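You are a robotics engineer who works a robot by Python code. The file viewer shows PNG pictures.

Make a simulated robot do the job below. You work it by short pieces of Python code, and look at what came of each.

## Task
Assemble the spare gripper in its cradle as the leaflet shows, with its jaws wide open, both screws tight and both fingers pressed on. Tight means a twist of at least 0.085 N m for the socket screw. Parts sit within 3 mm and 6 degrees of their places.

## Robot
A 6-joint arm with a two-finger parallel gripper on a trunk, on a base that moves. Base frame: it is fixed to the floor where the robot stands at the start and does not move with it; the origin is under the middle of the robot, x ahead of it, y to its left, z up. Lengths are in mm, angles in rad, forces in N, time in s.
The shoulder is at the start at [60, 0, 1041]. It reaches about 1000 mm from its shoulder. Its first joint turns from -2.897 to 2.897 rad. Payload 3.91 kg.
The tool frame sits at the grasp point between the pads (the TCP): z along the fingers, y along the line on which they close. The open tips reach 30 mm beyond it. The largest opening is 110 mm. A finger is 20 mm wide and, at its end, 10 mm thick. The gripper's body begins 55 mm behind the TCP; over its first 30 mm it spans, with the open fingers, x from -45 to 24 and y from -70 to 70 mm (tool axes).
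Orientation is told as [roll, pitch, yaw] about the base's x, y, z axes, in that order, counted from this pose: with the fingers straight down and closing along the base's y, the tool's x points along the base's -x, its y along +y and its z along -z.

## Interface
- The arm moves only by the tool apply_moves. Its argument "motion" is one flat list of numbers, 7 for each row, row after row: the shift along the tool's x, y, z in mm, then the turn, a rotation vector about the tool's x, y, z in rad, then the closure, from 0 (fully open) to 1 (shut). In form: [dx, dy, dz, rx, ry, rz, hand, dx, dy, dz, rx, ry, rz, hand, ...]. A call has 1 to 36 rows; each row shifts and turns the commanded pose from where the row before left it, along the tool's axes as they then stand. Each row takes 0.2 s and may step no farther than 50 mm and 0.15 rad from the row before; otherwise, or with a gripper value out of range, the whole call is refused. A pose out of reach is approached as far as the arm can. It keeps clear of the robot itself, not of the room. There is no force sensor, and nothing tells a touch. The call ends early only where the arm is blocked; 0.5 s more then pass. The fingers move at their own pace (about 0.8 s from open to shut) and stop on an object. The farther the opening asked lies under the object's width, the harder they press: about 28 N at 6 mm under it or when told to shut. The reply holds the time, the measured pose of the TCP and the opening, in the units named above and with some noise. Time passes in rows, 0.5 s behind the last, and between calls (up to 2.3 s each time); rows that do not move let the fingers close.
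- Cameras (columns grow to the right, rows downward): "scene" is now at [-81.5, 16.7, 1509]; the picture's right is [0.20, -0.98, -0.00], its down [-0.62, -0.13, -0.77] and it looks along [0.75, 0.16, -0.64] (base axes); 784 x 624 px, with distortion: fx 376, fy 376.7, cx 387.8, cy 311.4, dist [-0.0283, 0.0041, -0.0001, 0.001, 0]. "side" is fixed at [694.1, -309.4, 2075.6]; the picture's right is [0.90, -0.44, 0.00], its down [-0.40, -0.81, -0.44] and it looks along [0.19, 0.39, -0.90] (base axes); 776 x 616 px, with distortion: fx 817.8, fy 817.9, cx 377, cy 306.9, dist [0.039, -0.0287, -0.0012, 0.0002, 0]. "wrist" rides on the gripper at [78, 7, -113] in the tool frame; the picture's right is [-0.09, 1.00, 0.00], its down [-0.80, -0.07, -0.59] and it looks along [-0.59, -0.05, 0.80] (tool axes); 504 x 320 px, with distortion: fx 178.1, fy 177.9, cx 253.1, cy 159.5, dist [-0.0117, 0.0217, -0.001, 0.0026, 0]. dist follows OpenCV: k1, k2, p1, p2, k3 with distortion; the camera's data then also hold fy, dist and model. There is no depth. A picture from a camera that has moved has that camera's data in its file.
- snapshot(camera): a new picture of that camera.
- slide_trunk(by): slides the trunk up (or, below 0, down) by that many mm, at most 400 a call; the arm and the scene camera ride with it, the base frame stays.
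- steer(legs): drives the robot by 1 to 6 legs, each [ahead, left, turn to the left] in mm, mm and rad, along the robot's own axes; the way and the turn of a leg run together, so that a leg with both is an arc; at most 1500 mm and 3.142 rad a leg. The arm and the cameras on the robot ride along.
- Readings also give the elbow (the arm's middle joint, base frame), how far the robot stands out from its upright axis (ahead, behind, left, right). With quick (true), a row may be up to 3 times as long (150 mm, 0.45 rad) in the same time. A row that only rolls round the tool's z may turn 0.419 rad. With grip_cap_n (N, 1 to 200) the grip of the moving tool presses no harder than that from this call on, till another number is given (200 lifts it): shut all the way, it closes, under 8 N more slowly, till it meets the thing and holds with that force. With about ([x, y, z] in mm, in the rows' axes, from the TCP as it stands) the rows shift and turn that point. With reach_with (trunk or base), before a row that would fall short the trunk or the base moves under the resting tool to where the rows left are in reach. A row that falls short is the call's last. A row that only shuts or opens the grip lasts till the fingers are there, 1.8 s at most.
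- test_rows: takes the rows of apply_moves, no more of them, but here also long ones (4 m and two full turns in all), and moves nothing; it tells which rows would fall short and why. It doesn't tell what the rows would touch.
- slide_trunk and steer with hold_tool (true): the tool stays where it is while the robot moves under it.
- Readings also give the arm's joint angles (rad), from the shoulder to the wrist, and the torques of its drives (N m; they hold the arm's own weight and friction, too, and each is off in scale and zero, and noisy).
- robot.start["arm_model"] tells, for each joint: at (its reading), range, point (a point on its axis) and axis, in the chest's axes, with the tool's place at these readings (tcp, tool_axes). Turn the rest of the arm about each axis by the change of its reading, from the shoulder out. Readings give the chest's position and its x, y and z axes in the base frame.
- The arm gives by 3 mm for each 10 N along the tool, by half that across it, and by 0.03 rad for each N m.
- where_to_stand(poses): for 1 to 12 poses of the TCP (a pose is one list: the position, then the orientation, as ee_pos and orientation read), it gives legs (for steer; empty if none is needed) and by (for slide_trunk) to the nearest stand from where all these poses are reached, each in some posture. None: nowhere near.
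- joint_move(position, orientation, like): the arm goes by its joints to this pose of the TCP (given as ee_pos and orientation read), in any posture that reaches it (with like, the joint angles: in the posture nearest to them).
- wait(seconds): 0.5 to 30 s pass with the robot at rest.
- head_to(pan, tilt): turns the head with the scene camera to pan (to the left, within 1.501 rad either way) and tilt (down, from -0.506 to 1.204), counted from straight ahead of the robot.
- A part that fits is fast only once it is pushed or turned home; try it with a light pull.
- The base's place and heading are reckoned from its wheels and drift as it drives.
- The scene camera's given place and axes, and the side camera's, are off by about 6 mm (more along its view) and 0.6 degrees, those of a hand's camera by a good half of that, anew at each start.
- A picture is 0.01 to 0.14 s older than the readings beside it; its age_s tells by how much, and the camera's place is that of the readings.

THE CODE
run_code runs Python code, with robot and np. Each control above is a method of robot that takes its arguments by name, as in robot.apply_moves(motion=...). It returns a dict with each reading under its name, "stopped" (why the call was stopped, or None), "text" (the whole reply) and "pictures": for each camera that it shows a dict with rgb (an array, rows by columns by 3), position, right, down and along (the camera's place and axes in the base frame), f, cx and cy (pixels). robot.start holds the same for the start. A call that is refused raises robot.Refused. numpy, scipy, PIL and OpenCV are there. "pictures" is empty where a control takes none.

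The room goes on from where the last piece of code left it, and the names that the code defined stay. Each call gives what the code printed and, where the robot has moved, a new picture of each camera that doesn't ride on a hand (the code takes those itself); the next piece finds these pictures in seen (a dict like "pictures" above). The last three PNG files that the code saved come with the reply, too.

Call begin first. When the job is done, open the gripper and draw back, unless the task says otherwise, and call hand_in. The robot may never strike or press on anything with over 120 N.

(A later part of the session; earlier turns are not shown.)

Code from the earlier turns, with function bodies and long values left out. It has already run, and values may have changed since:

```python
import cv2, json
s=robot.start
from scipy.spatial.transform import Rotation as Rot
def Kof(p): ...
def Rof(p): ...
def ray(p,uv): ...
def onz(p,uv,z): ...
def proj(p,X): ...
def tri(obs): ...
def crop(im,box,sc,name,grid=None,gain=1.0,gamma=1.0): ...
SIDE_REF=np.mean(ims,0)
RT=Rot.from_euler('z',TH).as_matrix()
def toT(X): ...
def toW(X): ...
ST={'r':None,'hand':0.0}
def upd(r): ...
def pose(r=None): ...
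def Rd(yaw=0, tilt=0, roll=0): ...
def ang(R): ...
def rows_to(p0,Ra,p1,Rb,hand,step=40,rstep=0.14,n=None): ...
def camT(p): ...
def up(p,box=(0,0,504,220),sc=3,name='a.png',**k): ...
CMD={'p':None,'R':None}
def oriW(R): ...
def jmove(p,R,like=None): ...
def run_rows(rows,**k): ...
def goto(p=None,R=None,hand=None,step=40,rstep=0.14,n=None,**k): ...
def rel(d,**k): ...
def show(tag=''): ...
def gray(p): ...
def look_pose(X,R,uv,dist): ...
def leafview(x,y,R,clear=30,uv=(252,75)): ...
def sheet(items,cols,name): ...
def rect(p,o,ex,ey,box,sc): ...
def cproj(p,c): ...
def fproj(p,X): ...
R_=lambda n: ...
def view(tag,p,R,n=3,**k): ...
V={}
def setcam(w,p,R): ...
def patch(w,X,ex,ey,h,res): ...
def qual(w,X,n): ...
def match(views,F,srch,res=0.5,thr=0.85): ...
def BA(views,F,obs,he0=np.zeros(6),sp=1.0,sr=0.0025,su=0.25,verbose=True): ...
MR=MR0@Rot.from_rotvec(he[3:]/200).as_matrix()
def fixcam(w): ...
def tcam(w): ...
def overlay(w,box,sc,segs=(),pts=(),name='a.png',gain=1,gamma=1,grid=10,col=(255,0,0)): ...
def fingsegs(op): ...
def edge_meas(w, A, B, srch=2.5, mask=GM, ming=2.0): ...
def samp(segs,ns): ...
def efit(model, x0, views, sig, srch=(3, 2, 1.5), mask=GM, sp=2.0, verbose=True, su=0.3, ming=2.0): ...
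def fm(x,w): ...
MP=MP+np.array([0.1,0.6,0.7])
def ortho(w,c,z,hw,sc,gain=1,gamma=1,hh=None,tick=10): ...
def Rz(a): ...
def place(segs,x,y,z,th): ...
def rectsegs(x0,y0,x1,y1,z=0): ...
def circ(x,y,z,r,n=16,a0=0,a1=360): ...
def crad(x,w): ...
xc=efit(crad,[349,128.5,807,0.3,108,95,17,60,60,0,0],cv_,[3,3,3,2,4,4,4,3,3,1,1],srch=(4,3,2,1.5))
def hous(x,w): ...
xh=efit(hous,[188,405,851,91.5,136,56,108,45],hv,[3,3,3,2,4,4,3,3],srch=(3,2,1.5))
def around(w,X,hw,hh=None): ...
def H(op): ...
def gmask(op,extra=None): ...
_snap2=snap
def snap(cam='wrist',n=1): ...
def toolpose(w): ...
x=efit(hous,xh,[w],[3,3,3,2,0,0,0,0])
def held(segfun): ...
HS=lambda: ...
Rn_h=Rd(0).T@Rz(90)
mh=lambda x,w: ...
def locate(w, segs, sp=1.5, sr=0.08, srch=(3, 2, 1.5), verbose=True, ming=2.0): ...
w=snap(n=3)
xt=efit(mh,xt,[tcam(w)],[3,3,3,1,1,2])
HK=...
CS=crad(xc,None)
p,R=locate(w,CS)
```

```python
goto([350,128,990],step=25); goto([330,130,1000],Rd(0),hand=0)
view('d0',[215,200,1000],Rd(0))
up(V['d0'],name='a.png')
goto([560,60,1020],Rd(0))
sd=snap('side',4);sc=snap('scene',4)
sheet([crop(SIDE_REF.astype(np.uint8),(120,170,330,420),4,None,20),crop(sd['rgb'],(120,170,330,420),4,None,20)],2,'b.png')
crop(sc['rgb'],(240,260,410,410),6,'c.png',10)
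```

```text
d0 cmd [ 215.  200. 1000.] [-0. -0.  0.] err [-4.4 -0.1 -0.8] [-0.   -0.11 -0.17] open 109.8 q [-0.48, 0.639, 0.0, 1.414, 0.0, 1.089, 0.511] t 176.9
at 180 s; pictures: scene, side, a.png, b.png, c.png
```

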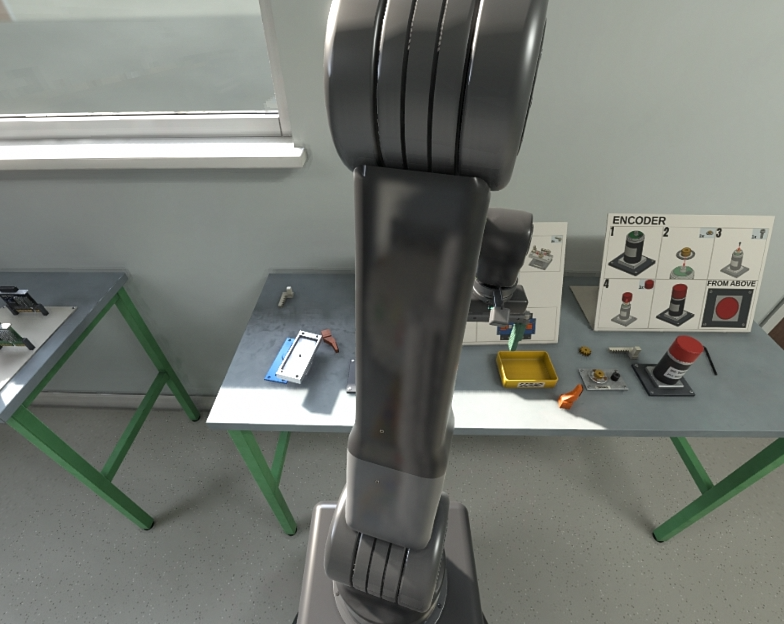

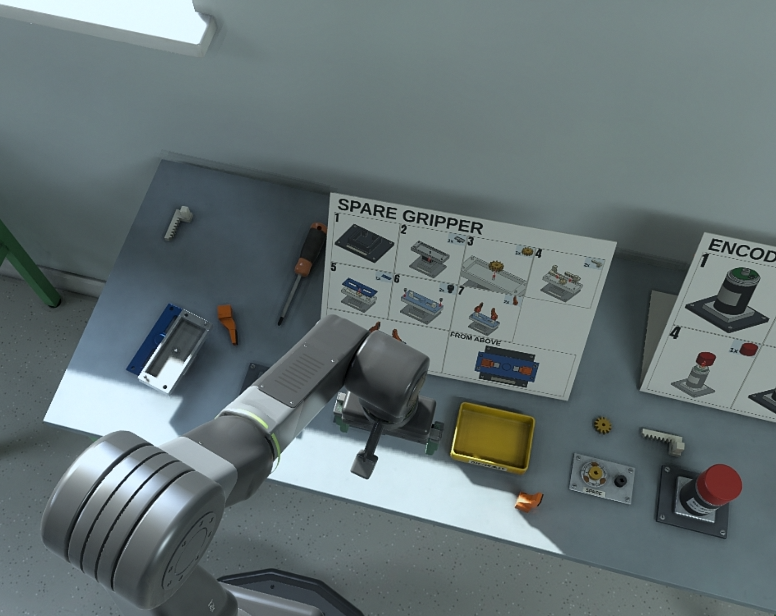

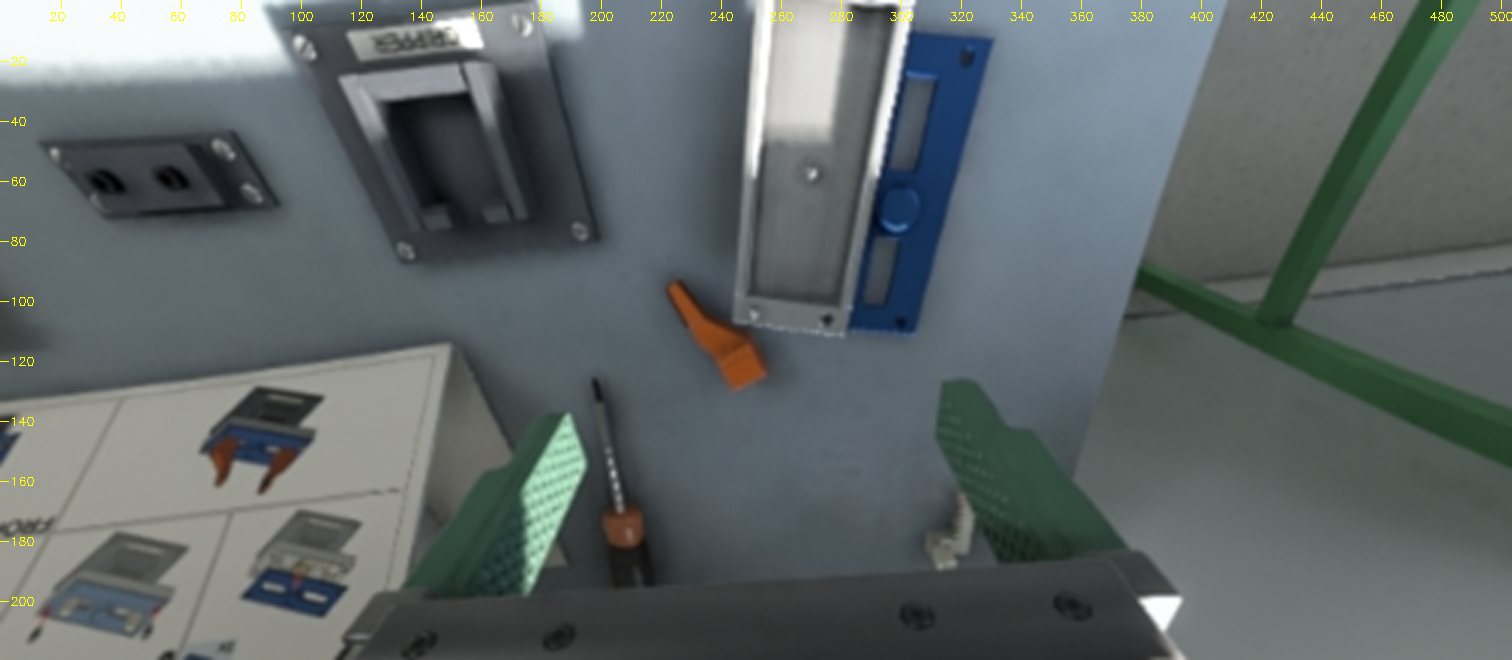

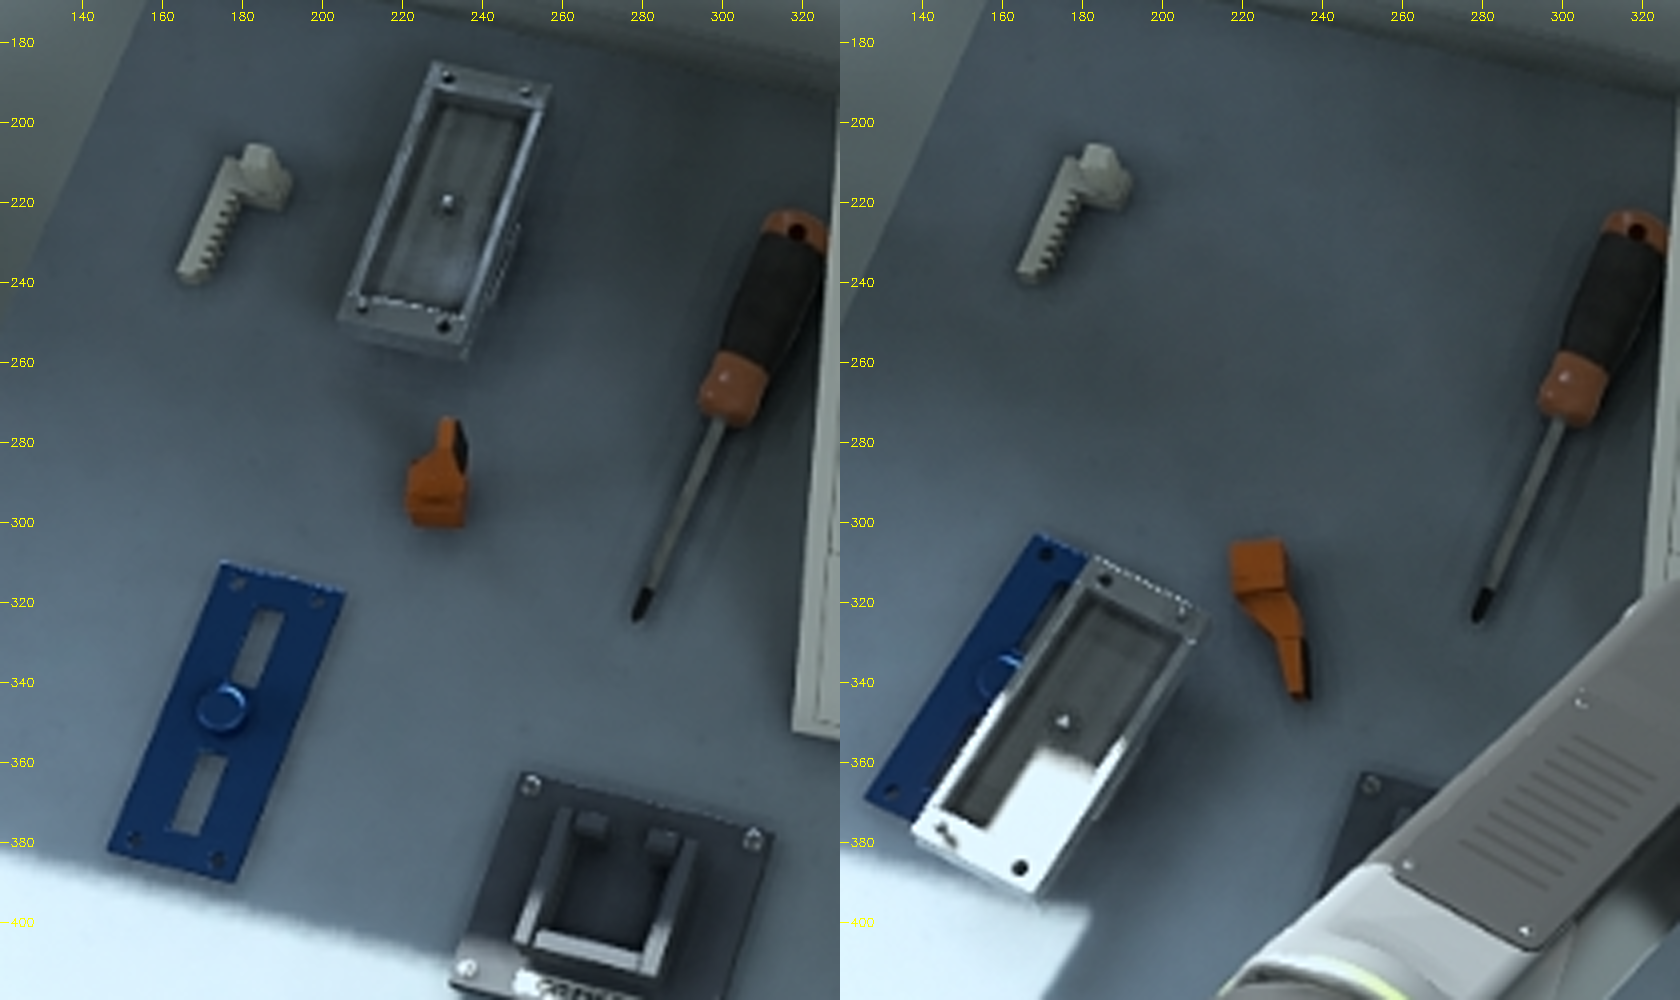

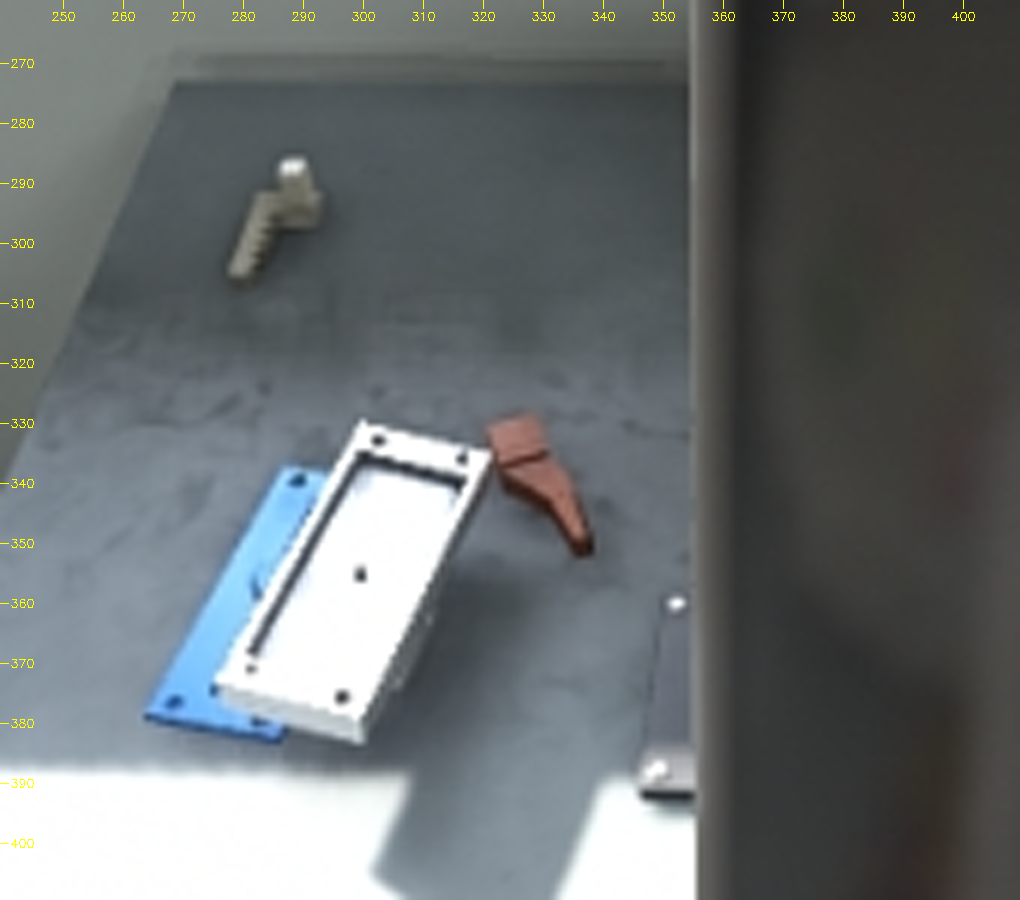

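```python
LOG=[]
def upd(r):
    if 'ee_pos' in r: ST['r']=r; LOG.append({k:r[k] for k in('clock','ee_pos','orientation','opening','joint angles','joint torques')})
    return r
goto([300,100,990],Rd(0))
view('d1',[185,160,940],Rd(-10))
view('d2',[200,170,930],Rd(80))
view('d3',[150,160,930],Rd(-90))
def gen(segf,Rn=np.eye(3)):
    def m(x,w):
        R=Rot.from_rotvec(np.radians([x[3],x[4],0])).as_matrix()@Rz(x[5])@Rn
        return [np.array(s_,float)@R.T+x[:3] for s_ in segf()]
    return m
sheet([ortho(V[k],(185,185),851,90,3.5,gamma=.9) for k in('d1','d2','d3')],3,'a.png')
sheet([crop(V[k]['rgb'],(130,0,380,200),3,None,20) for k in('d1','d2','d3')],2,'b.png')
```

```text
d1 cmd [185. 160. 940.] [-10.  -0.   0.] err [ 2.  -1.4  1.4] [-0.16 -0.26 -0.14] open 109.8 q [-0.564, 0.681, 0.0, 1.552, -0.002, 0.913, 0.771] t 184.4
d2 cmd [200. 170. 930.] [80. -0.  0.] err [-0.2 -0.8 -0.4] [-0.16 -0.26 -0.02] open 109.8 q [-0.529, 0.705, 0.0, 1.546, -0.003, 0.894, -0.836] t 187.7
d3 cmd [150. 160. 930.] [-90.  -0.   0.] err [0.  0.8 0.5] [-0.34  0.12 -0.24] open 109.8 q [-0.621, 0.728, 0.0, 1.496, 0.007, 0.918, 2.22] t 192.9
at 193 s; pictures: scene, side, a.png, b.png
```

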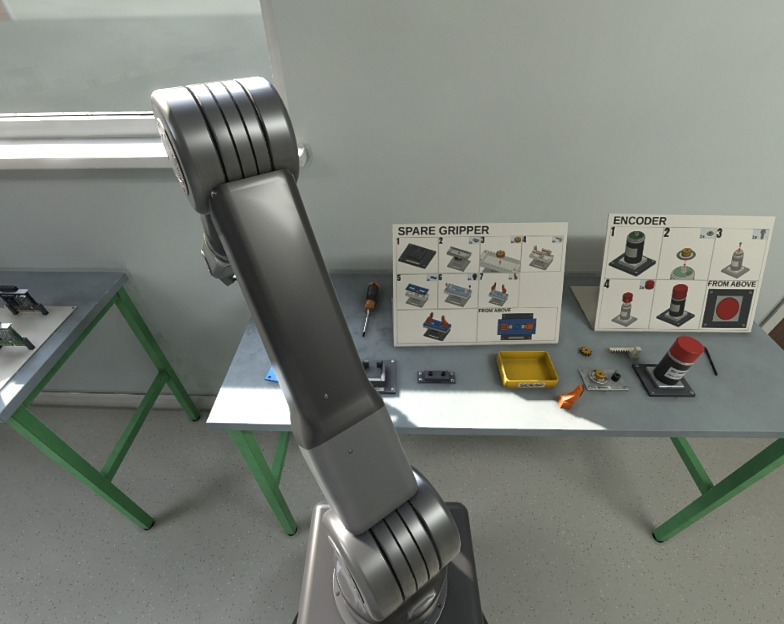

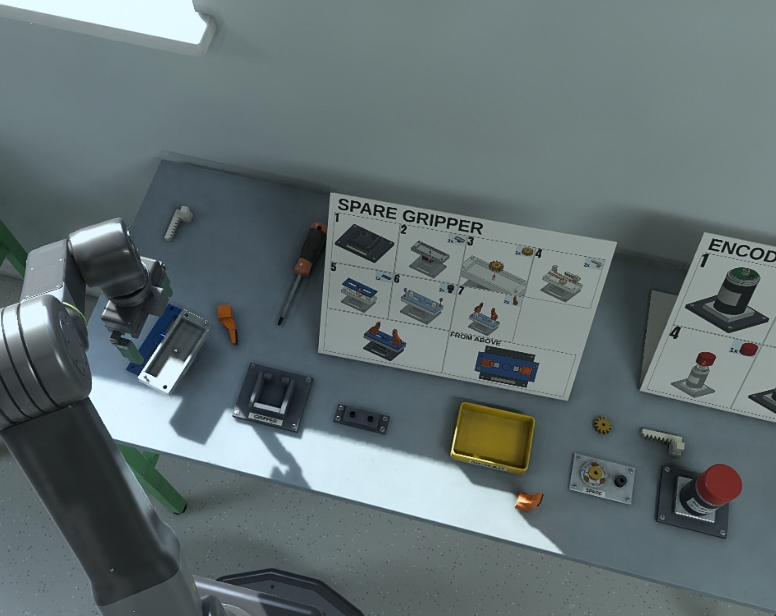

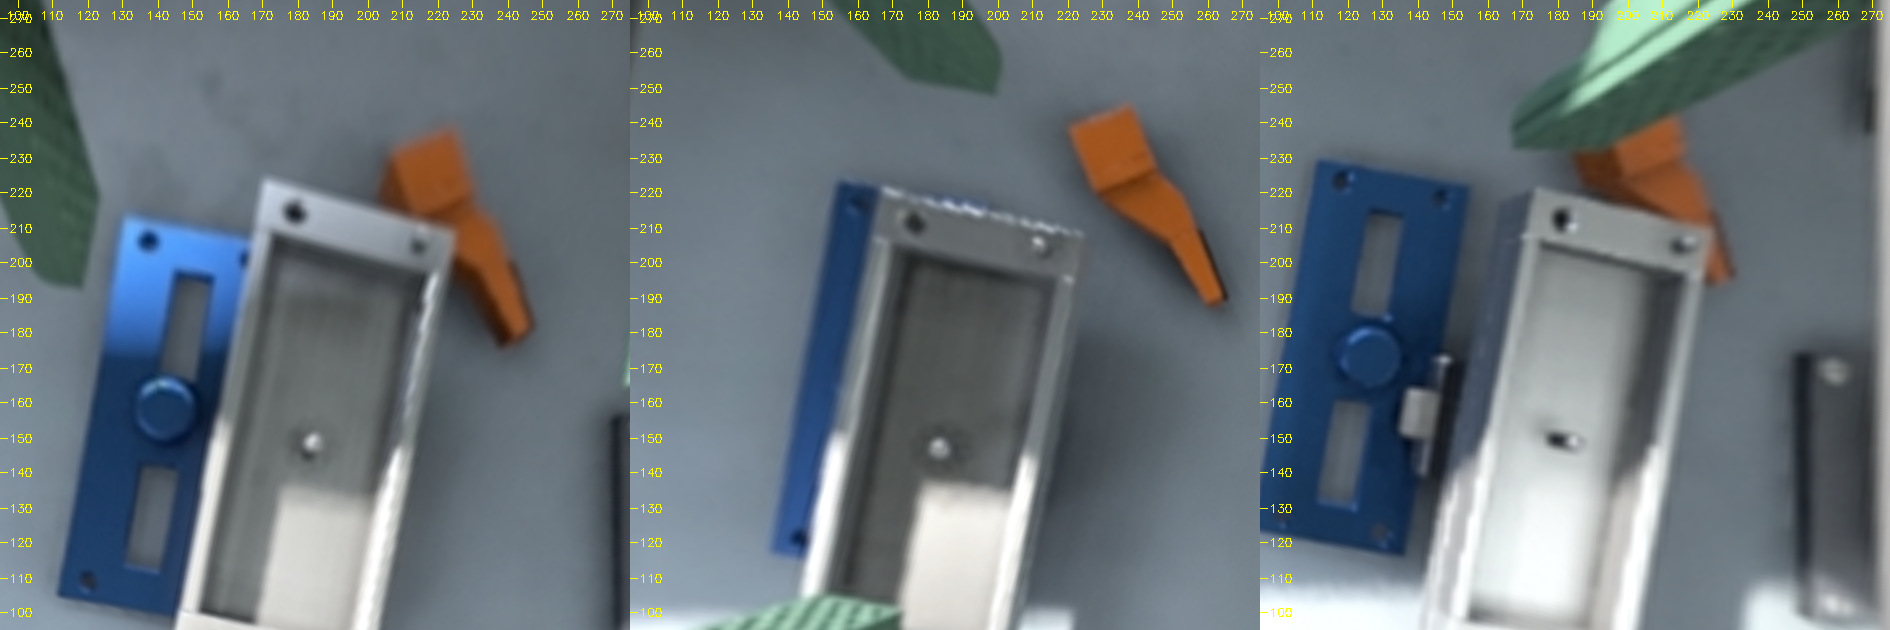

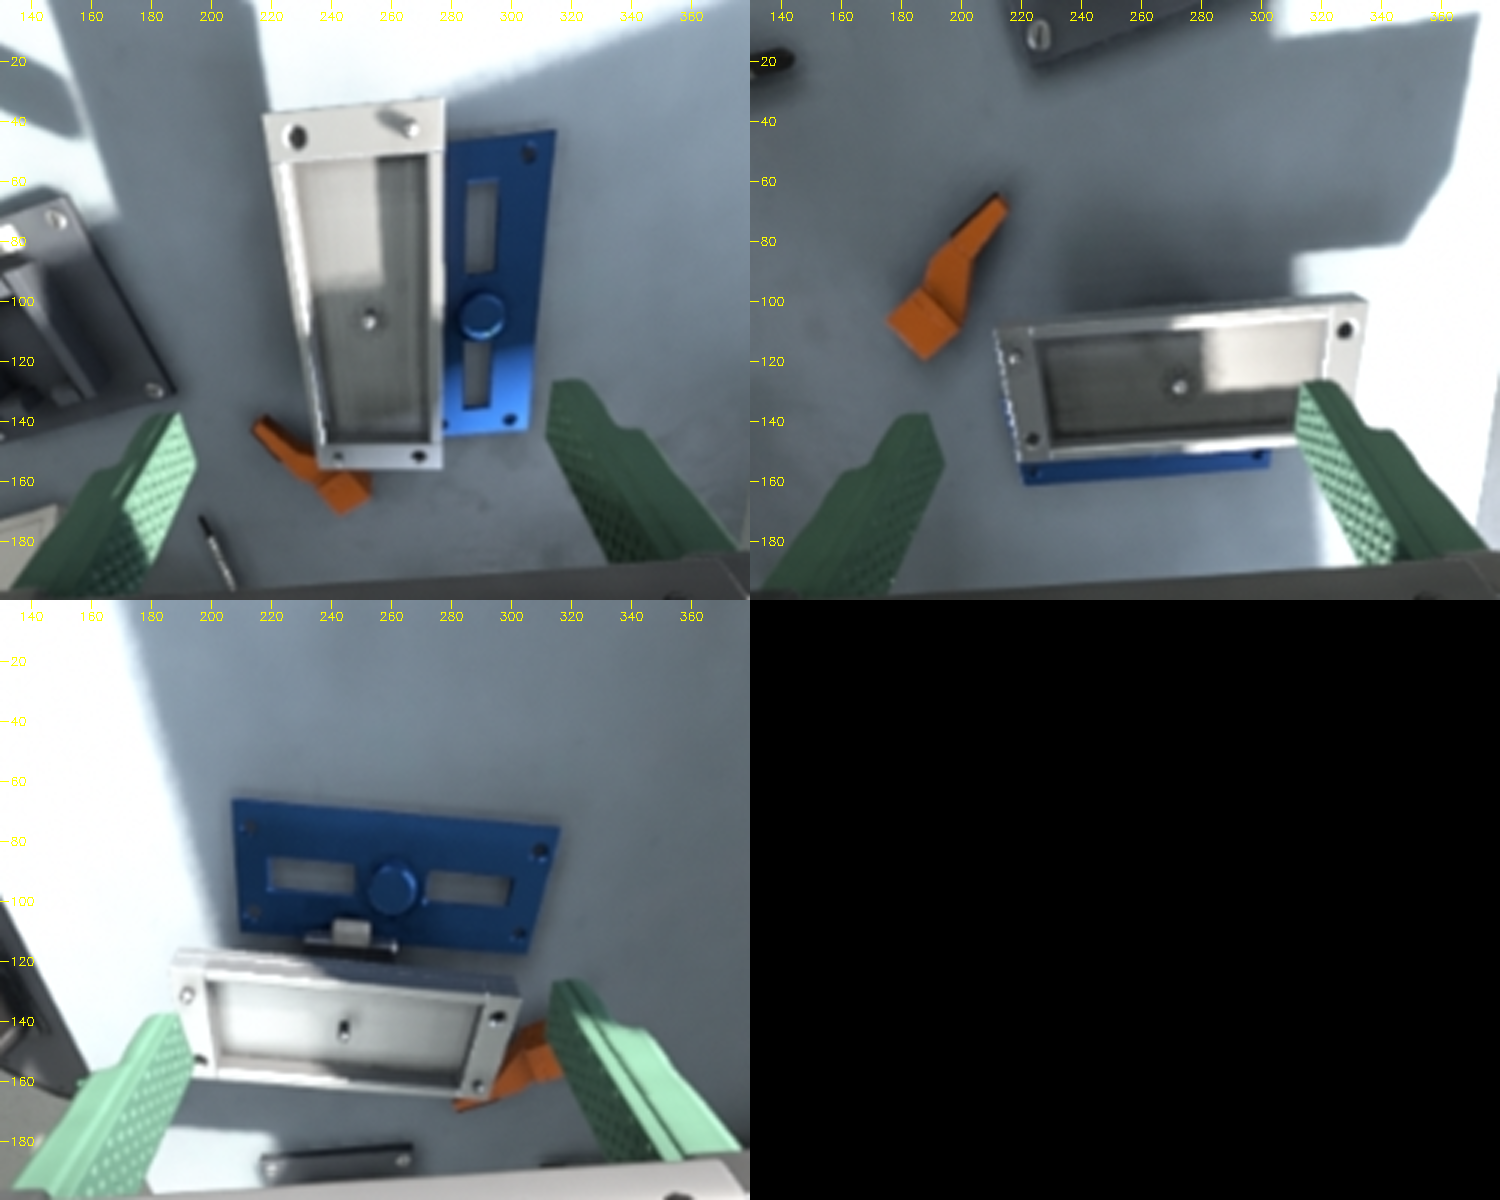

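```python
dv=[V['d1'],V['d2'],V['d3']]
mH=gen(HS)
xh2=efit(mH,[184,149,852,0,0,78],dv,[3,3,3,4,4,3],srch=(4,3,2,1.5))
def hside(x,w):
    m=gen(lambda:[[(-68,28,-x[6]),(68,28,-x[6])]]); return m(x,w)
for t in (14,16,18,20): pass
sheet([overlay(w,around(w,xh2[:3],75,70),4,mH(xh2,w)+hside(list(xh2)+[16],w),name=None) for w in dv],3,'a.png')
```

```text
fit [184.31 148.   853.54   0.8    5.78  78.69] sd [0.05 0.06 0.1  0.15 0.22 0.09] n 665 med 0.25
at 193 s; pictures: a.png
```

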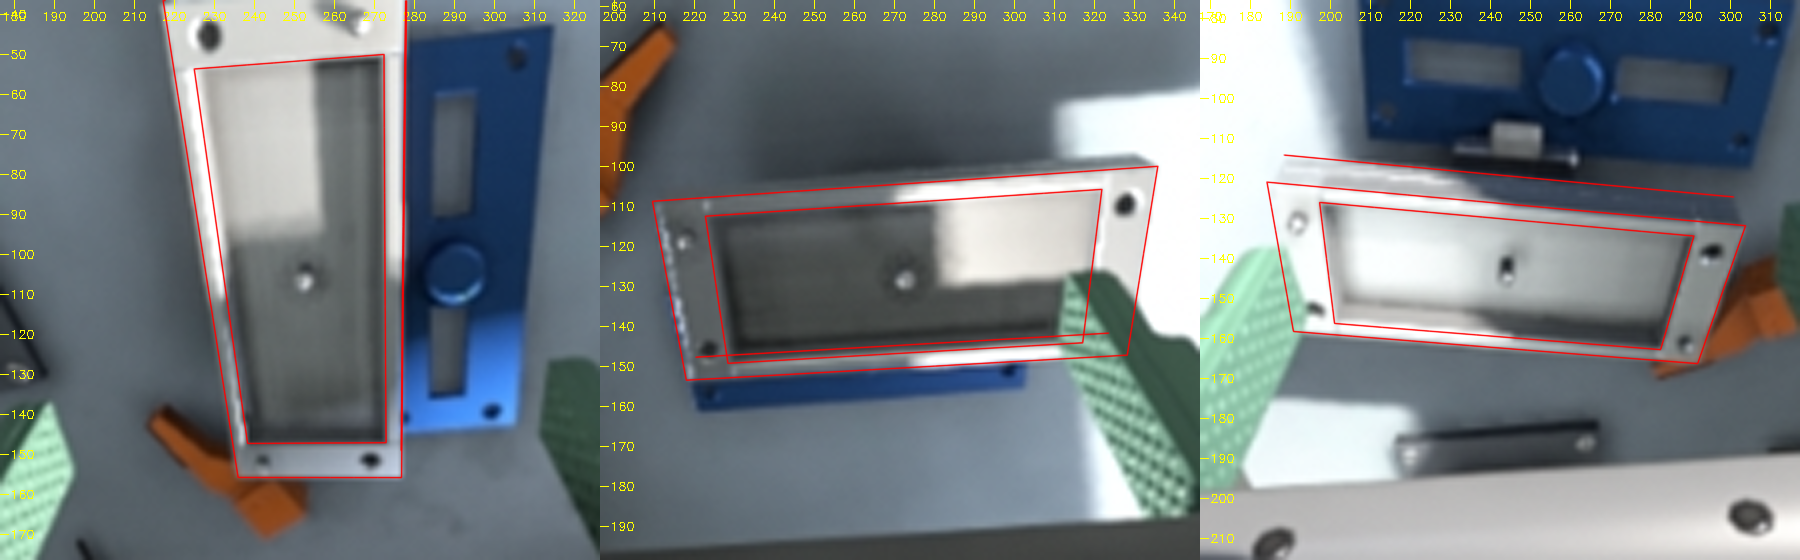

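```python
def tq(tag=''):
    r=ST['r'];print(tag,'open',r['opening'],'tq',r['joint torques'],'t',r['clock'])
Rt=Rot.from_rotvec(np.radians([xh2[3],xh2[4],0])).as_matrix()@Rd(xh2[5]-90)
pg=xh2[:3]-Rt[:,2]*5
goto([190,148,935],Rd(-11.3)); jmove(pg-Rt[:,2]*55,Rt,like=ST['r']['joint angles']); goto(hand=H(76)); upd(robot.wait(seconds=0.5))
w=snap(n=2); x=efit(mH,xh2,[w],[3,3,3,0,0,2]); print(toolpose(w)[0]-CMD['p'])
goto(pg,step=10); upd(robot.wait(seconds=0.5)); show(); tq('before')
w=snap(n=2); x=efit(mh,[0,0,5,0,0,0],[tcam(w)],[3,3,3,1,1,2])
goto(hand=1.0,grip_cap_n=200); tq('shut'); upd(robot.wait(seconds=1.0)); tq('wait')
rel([0,0,8],step=4); upd(robot.wait(seconds=0.5)); show(); tq('lift')
for i in range(3):
    w=snap(n=2); xt=efit(mh,[0,0,5,0,0,0],[tcam(w)],[3,3,3,2,2,2]); upd(robot.wait(seconds=2)); tq()
overlay(tcam(w),(150,20,350,200),6,mh(xt,w),gamma=.8)
```

```text
fit [183.79 147.58 853.69   0.8    5.78  78.8 ] sd [0.06 0.09 0.21 0.   0.   0.11] n 253 med 0.19
[ 0.436  0.502 -0.541]
 cmd [184.8 147.9 858.5] [-11.3  -0.3  -5.8] err [ 0.5  0.2 -0.4] [-0.21 -0.17  0.12] open 75.4 q [-0.545, 0.805, 0.0, 1.63, 0.126, 0.648, 0.67] t 199.7
before open 75.4 tq [0.46, -23.25, 0.36, -4.83, -0.46, 0.03, -0.14] t 199.7
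fit [-0.44  1.73  5.26  0.13 -1.29 -0.43] sd [0.08 0.11 0.32 0.91 0.49 0.13] n 203 med 0.39
shut open 55.9 tq [-0.04, -23.29, 0.32, -5.27, -0.36, -0.13, -0.09] t 201.2
wait open 55.9 tq [-0.43, -22.93, 0.35, -5.44, -0.33, -0.12, -0.08] t 202.2
 cmd [184.8 147.9 866.5] [-11.3  -0.3  -5.8] err [-0.3  1.1  0.7] [-0.09  0.1   0.12] open 55.9 q [-0.545, 0.789, 0.0, 1.63, 0.127, 0.658, 0.67] t 203.6
lift open 55.9 tq [0.42, -24.79, 0.31, -5.89, -0.59, -0.08, -0.15] t 203.6
fit [-0.48  0.18  4.39  1.08 -1.96 -0.31] sd [0.08 0.15 0.48 1.6  0.64 0.16] n 149 med 0.36
 open 55.9 tq [0.41, -24.87, 0.37, -5.8, -0.6, -0.05, -0.14] t 205.6
fit [-0.49  0.25  4.28  1.29 -2.37 -0.39] sd [0.08 0.16 0.5  1.62 0.67 0.17] n 149 med 0.41
 open 55.9 tq [0.39, -24.85, 0.46, -5.86, -0.61, -0.06, -0.15] t 207.6
fit [-0.48  0.24  4.29  1.21 -2.31 -0.4 ] sd [0.08 0.16 0.52 1.61 0.68 0.18] n 149 med 0.42
 open 55.9 tq [0.44, -24.83, 0.38, -5.87, -0.61, -0.07, -0.13] t 209.6
at 210 s; pictures: scene, side, a.png
```

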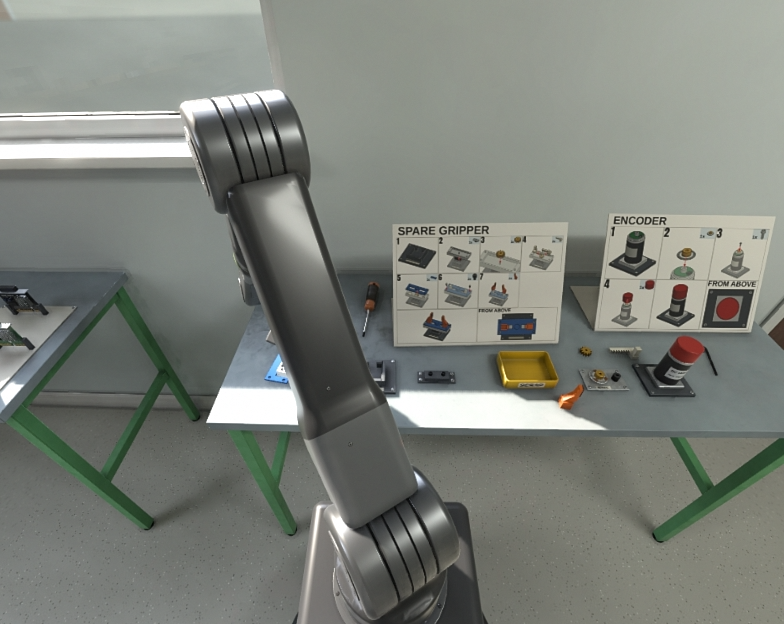

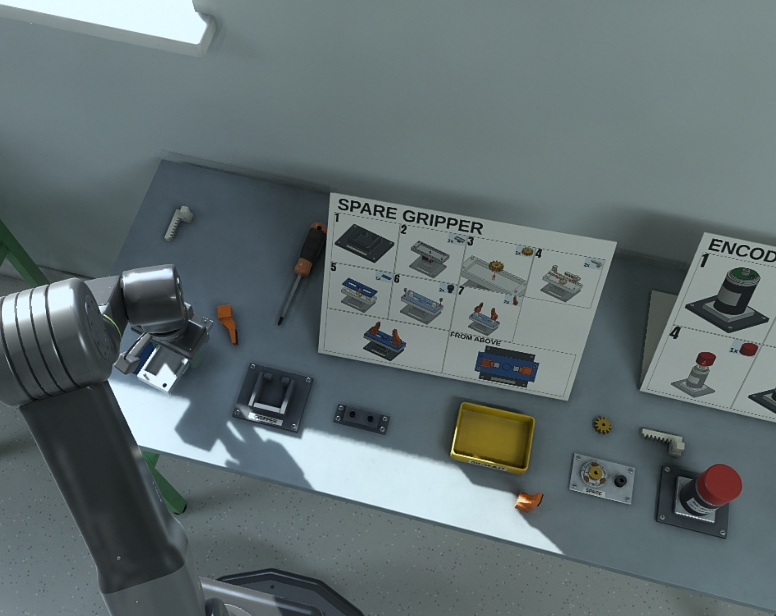

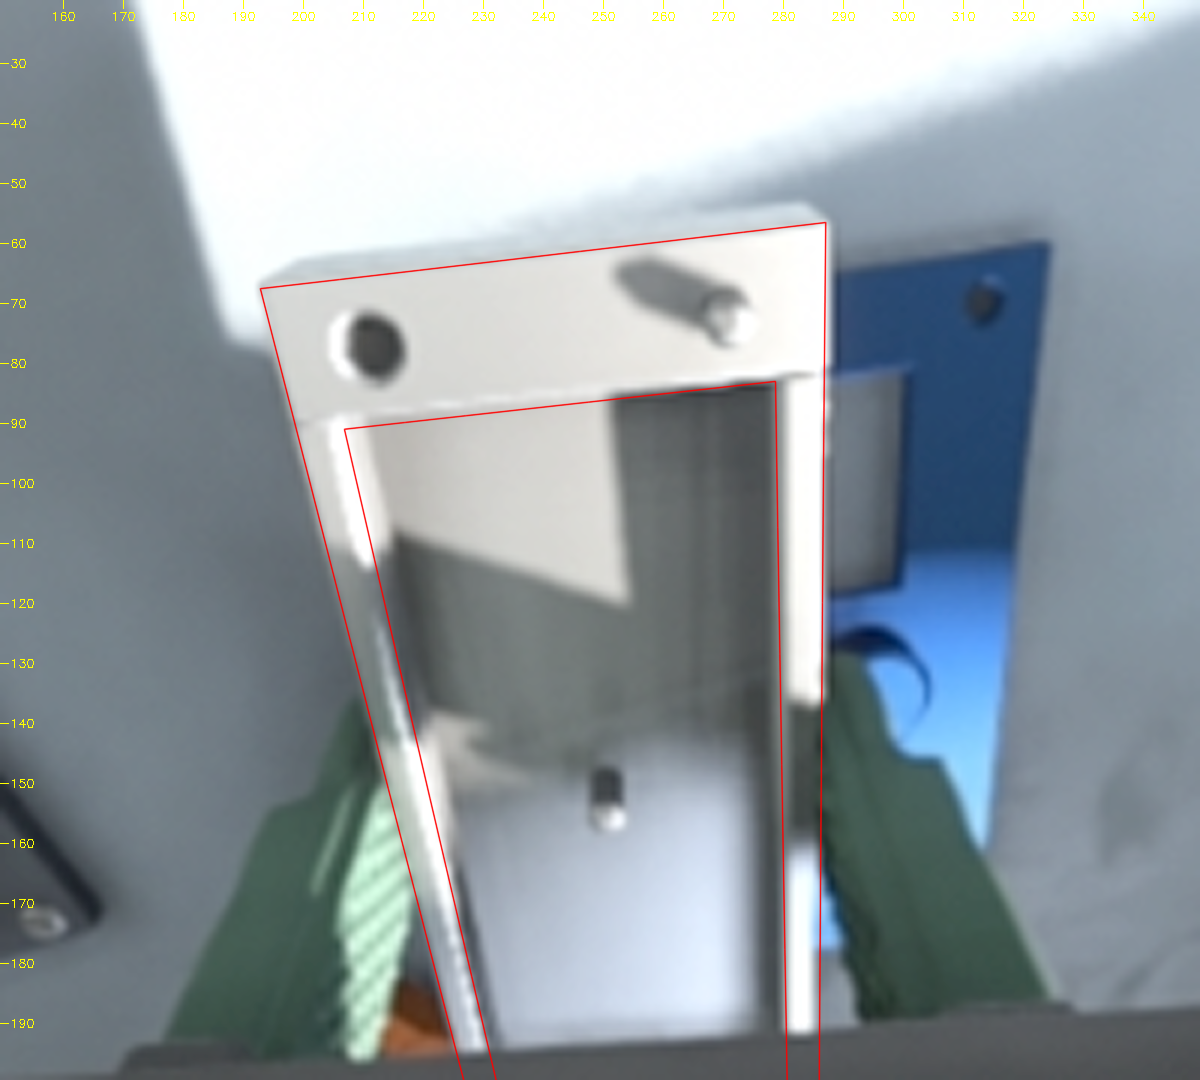

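```python
def chk(tag,lo=50):
    tq(tag)
    assert ST['r']['opening']>lo,'lost'
IMS=[]
def leg(p,R=None,step=8,rstep=0.05,lo=50):
    goto(p,R,step=step,rstep=rstep); chk(str(np.round(CMD['p'])),lo); w=snap(n=2); IMS.append(w); return w
leg([195,148,888],Rd(-11.3))
leg([220,130,890],Rd(-50))
leg([250,125,890],Rd(-89.4))
leg([350,128.3,892],Rd(-89.4))
sheet([crop(w['rgb'],(150,20,350,200),3.5,None,20) for w in IMS],2,'a.png')
```

```text
[195. 148. 888.] open 55.9 tq [0.07, -24.5, 0.39, -6.3, -0.76, 0.16, -0.11] t 210.6
[220. 130. 890.] open 55.9 tq [0.61, -23.23, 0.29, -6.21, -0.66, 0.12, -0.18] t 213.7
[250. 125. 890.] open 55.9 tq [0.46, -22.83, 0.34, -5.48, -0.71, 0.0, -0.13] t 216.8
[350. 128. 892.] open 55.9 tq [-0.36, -20.75, 0.46, -5.52, -0.76, 0.09, -0.09] t 219.7
at 220 s; pictures: scene, side, a.png
```

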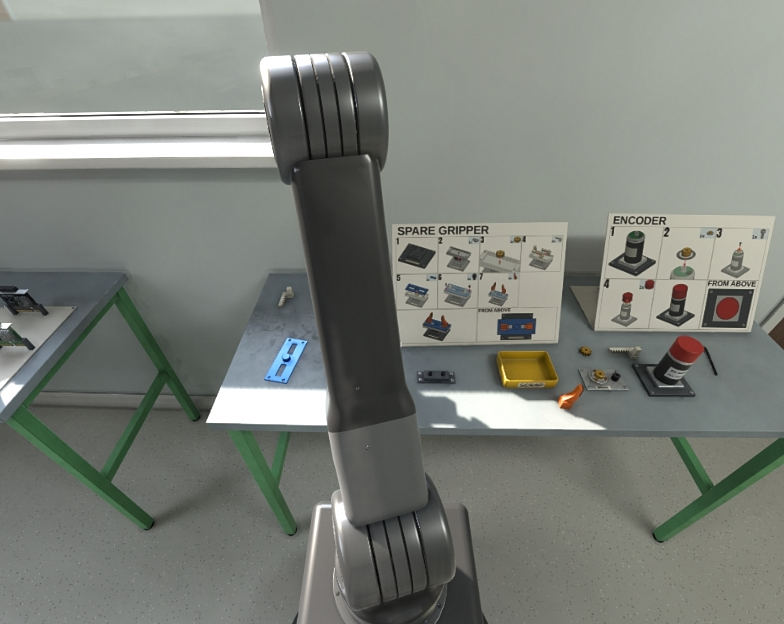

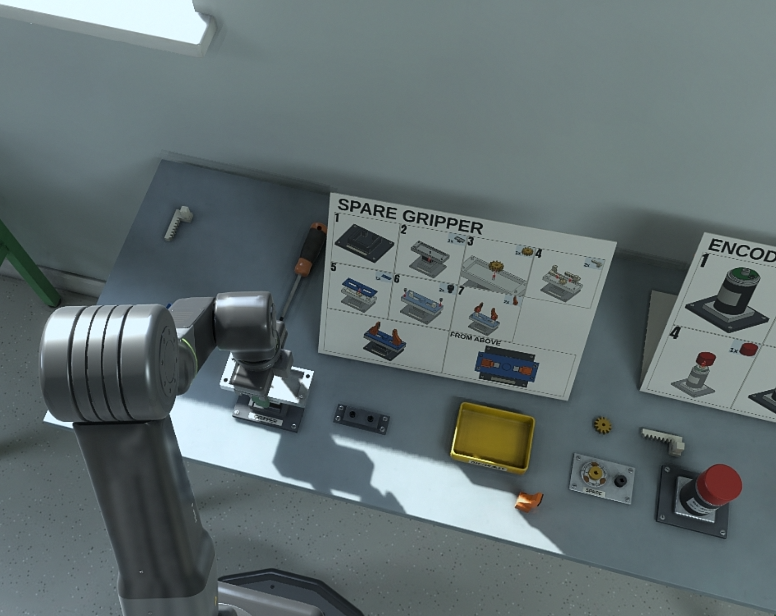

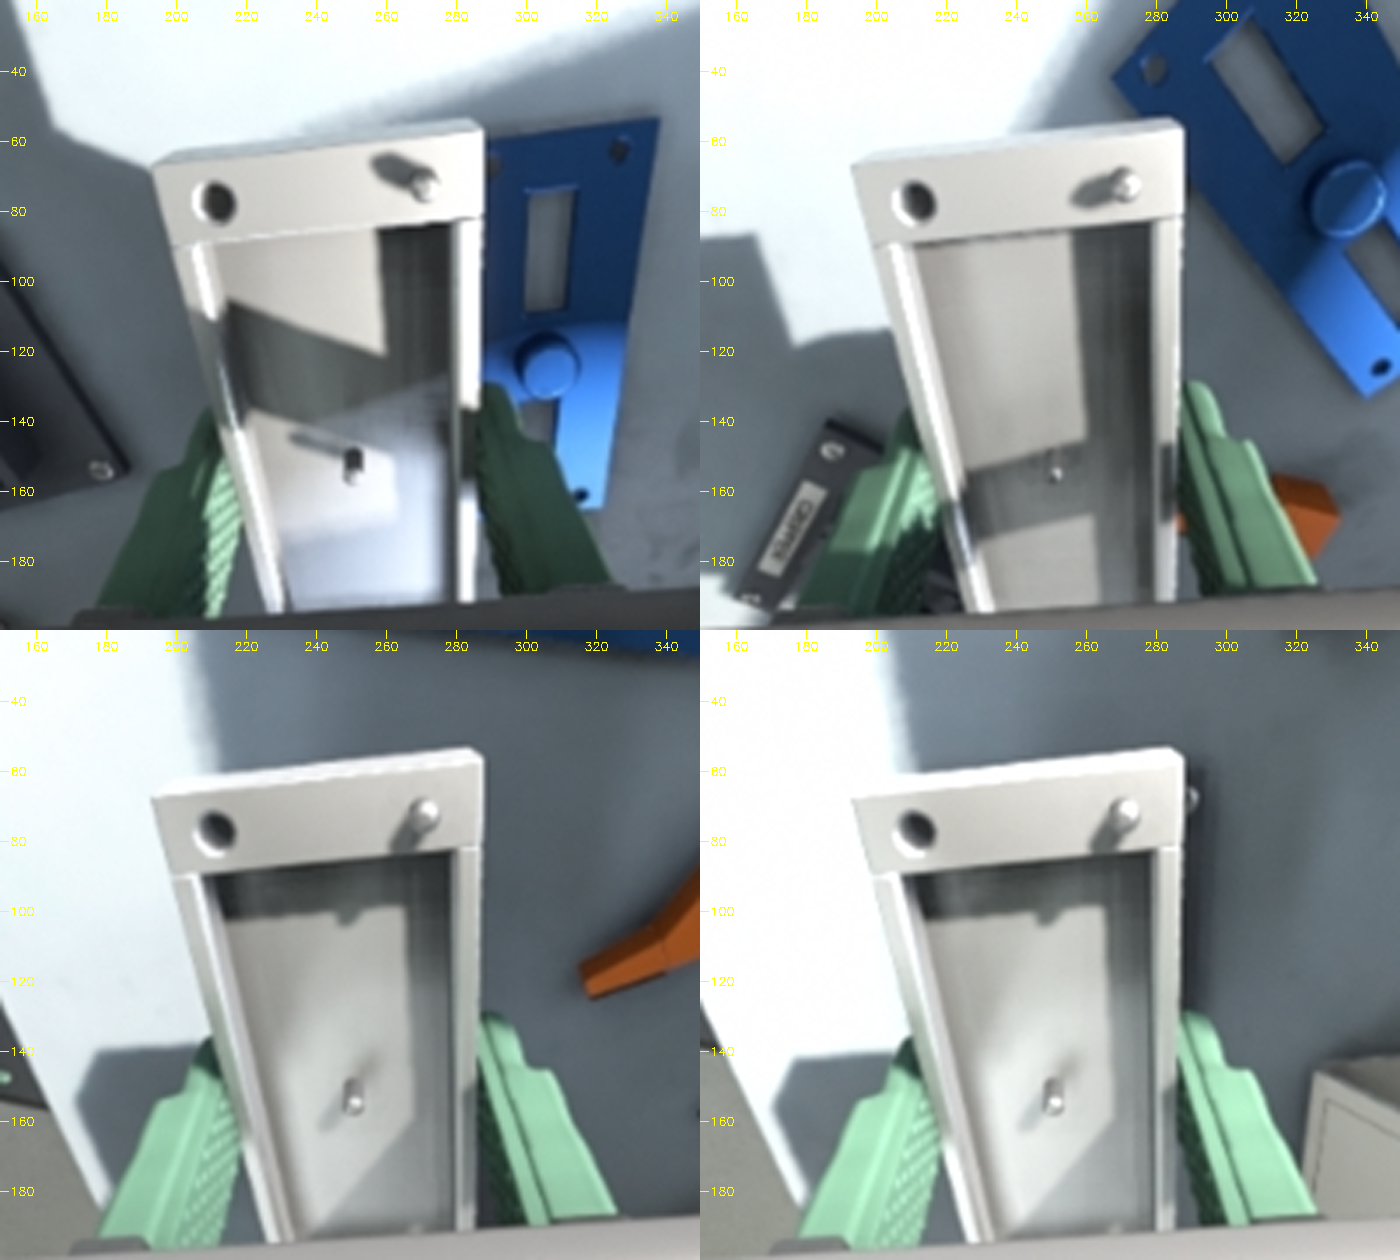

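```python
AM=s['arm_model'];JI=[0,1,3,4,5,6]
def fk(q,r=None):
    r=r or ST['r'];Rc=np.array(r['chest axes']).T;pc=np.array(r['chest position'])
    R=np.eye(3);t=np.zeros(3);ax=[];pt=[]
    for j in JI:
        a=np.array(AM['axis'][j]);p=np.array(AM['point'][j]);a_=R@a;p_=R@p+t;ax.append(a_);pt.append(p_)
        Rj=Rot.from_rotvec(a_/np.linalg.norm(a_)*(q[j]-AM['at'][j])).as_matrix();R=Rj@R;t=Rj@(t-p_)+p_
    tcp=R@np.array(AM['tcp'])+t;Rt=R@np.array(AM['tool_axes']).T
    f=lambda X:toT(Rc@X+pc);g=lambda d:RT.T@Rc@d
    ax=[g(a) for a in ax];pt=[f(p) for p in pt];tcp=f(tcp)
    J=np.array([np.r_[np.cross(a,tcp-p)/1000,a] for a,p in zip(ax,pt)]).T
    return tcp,RT.T@Rc@Rt,J,pt
def tau(n=1):
    T=[np.array(ST['r']['joint torques'])[JI]]
    for i in range(n-1): upd(robot.wait(seconds=0.5));T.append(np.array(ST['r']['joint torques'])[JI])
    return np.mean(T,0)
def force(t0,t=None):
    # force of the surroundings on the tool (N, bench axes), taken as a pure force near the tips
    t=tau() if t is None else t;J=fk(ST['r']['joint angles'])[2];Wt=np.array([1/.45,1/.5,1/.35,1/.12,1/.12,0])
    return -np.linalg.lstsq(J[:3].T*Wt[:,None],(t-t0)*Wt,rcond=None)[0]
def lower(zs,fmax=8,t0=None,xy=None,verbose=True):
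    if t0 is None: t0=tau()
    for z in zs:
        p=CMD['p'].copy();p[2]=z
        if xy is not None: p[:2]=xy
        goto(p,step=3);f=force(t0)
        if verbose: print('z',round(z,1),'err',(pose()[0]-CMD['p']).round(1),'F',f.round(1),'open',ST['r']['opening'])
        if f[2]>fmax: return False
    return True
print(fk(ST['r']['joint angles'])[0],pose()[0])
goto([350.3,128.3,886],step=3); goto([350.3,128.3,884],step=2); show()
t0=tau(2)
print(lower(np.arange(882,858,-2),fmax=7,t0=t0))
w=snap(n=2); up(w,box=(150,20,350,200),sc=5)
```

```text
[348.406 129.119 892.164] [348.893 128.432 892.5  ]
 cmd [350.3 128.3 884. ] [-89.4  -0.    0. ] err [-0.9  1.4  0.9] [-0.17 -0.17  0.48] open 55.9 q [-0.26, 0.677, 0.0, 1.817, -0.003, 0.651, 1.845] t 221.5
z 882 err [ 1.7  1.6 -0.9] F [ 0.3  0.2 -0.5] open 55.9
z 880 err [0.  0.2 0.4] F [0.1 0.  0.8] open 55.9
z 878 err [0.2 1.1 0.4] F [ 0.6 -0.7  2.5] open 55.9
z 876 err [-0.4  0.2  1.3] F [ 0.3 -2.5 -0.4] open 56.1
z 874 err [ 1.  -0.5  0.6] F [-1.5 -3.5  1.6] open 56.1
z 872 err [-0.4 -0.3  1.5] F [ 0.3 -3.3  0.8] open 56.1
z 870 err [ 0.3 -0.3  0.3] F [-1.5 -2.9  0.6] open 56.1
z 868 err [ 0.8 -0.2  0.4] F [-1.4 -3.2  1.4] open 56.1
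z 866 err [-0.1 -1.  -0.4] F [-2.1 -0.7  0.6] open 56.1
z 864 err [ 0.7 -0.3  1.1] F [ 0.4 -2.1  2.3] open 56.1
z 862 err [ 0.7 -0.3  3.1] F [ 3.2 -2.1  9.8] open 56.1
False
at 228 s; pictures: scene, side, a.png
```

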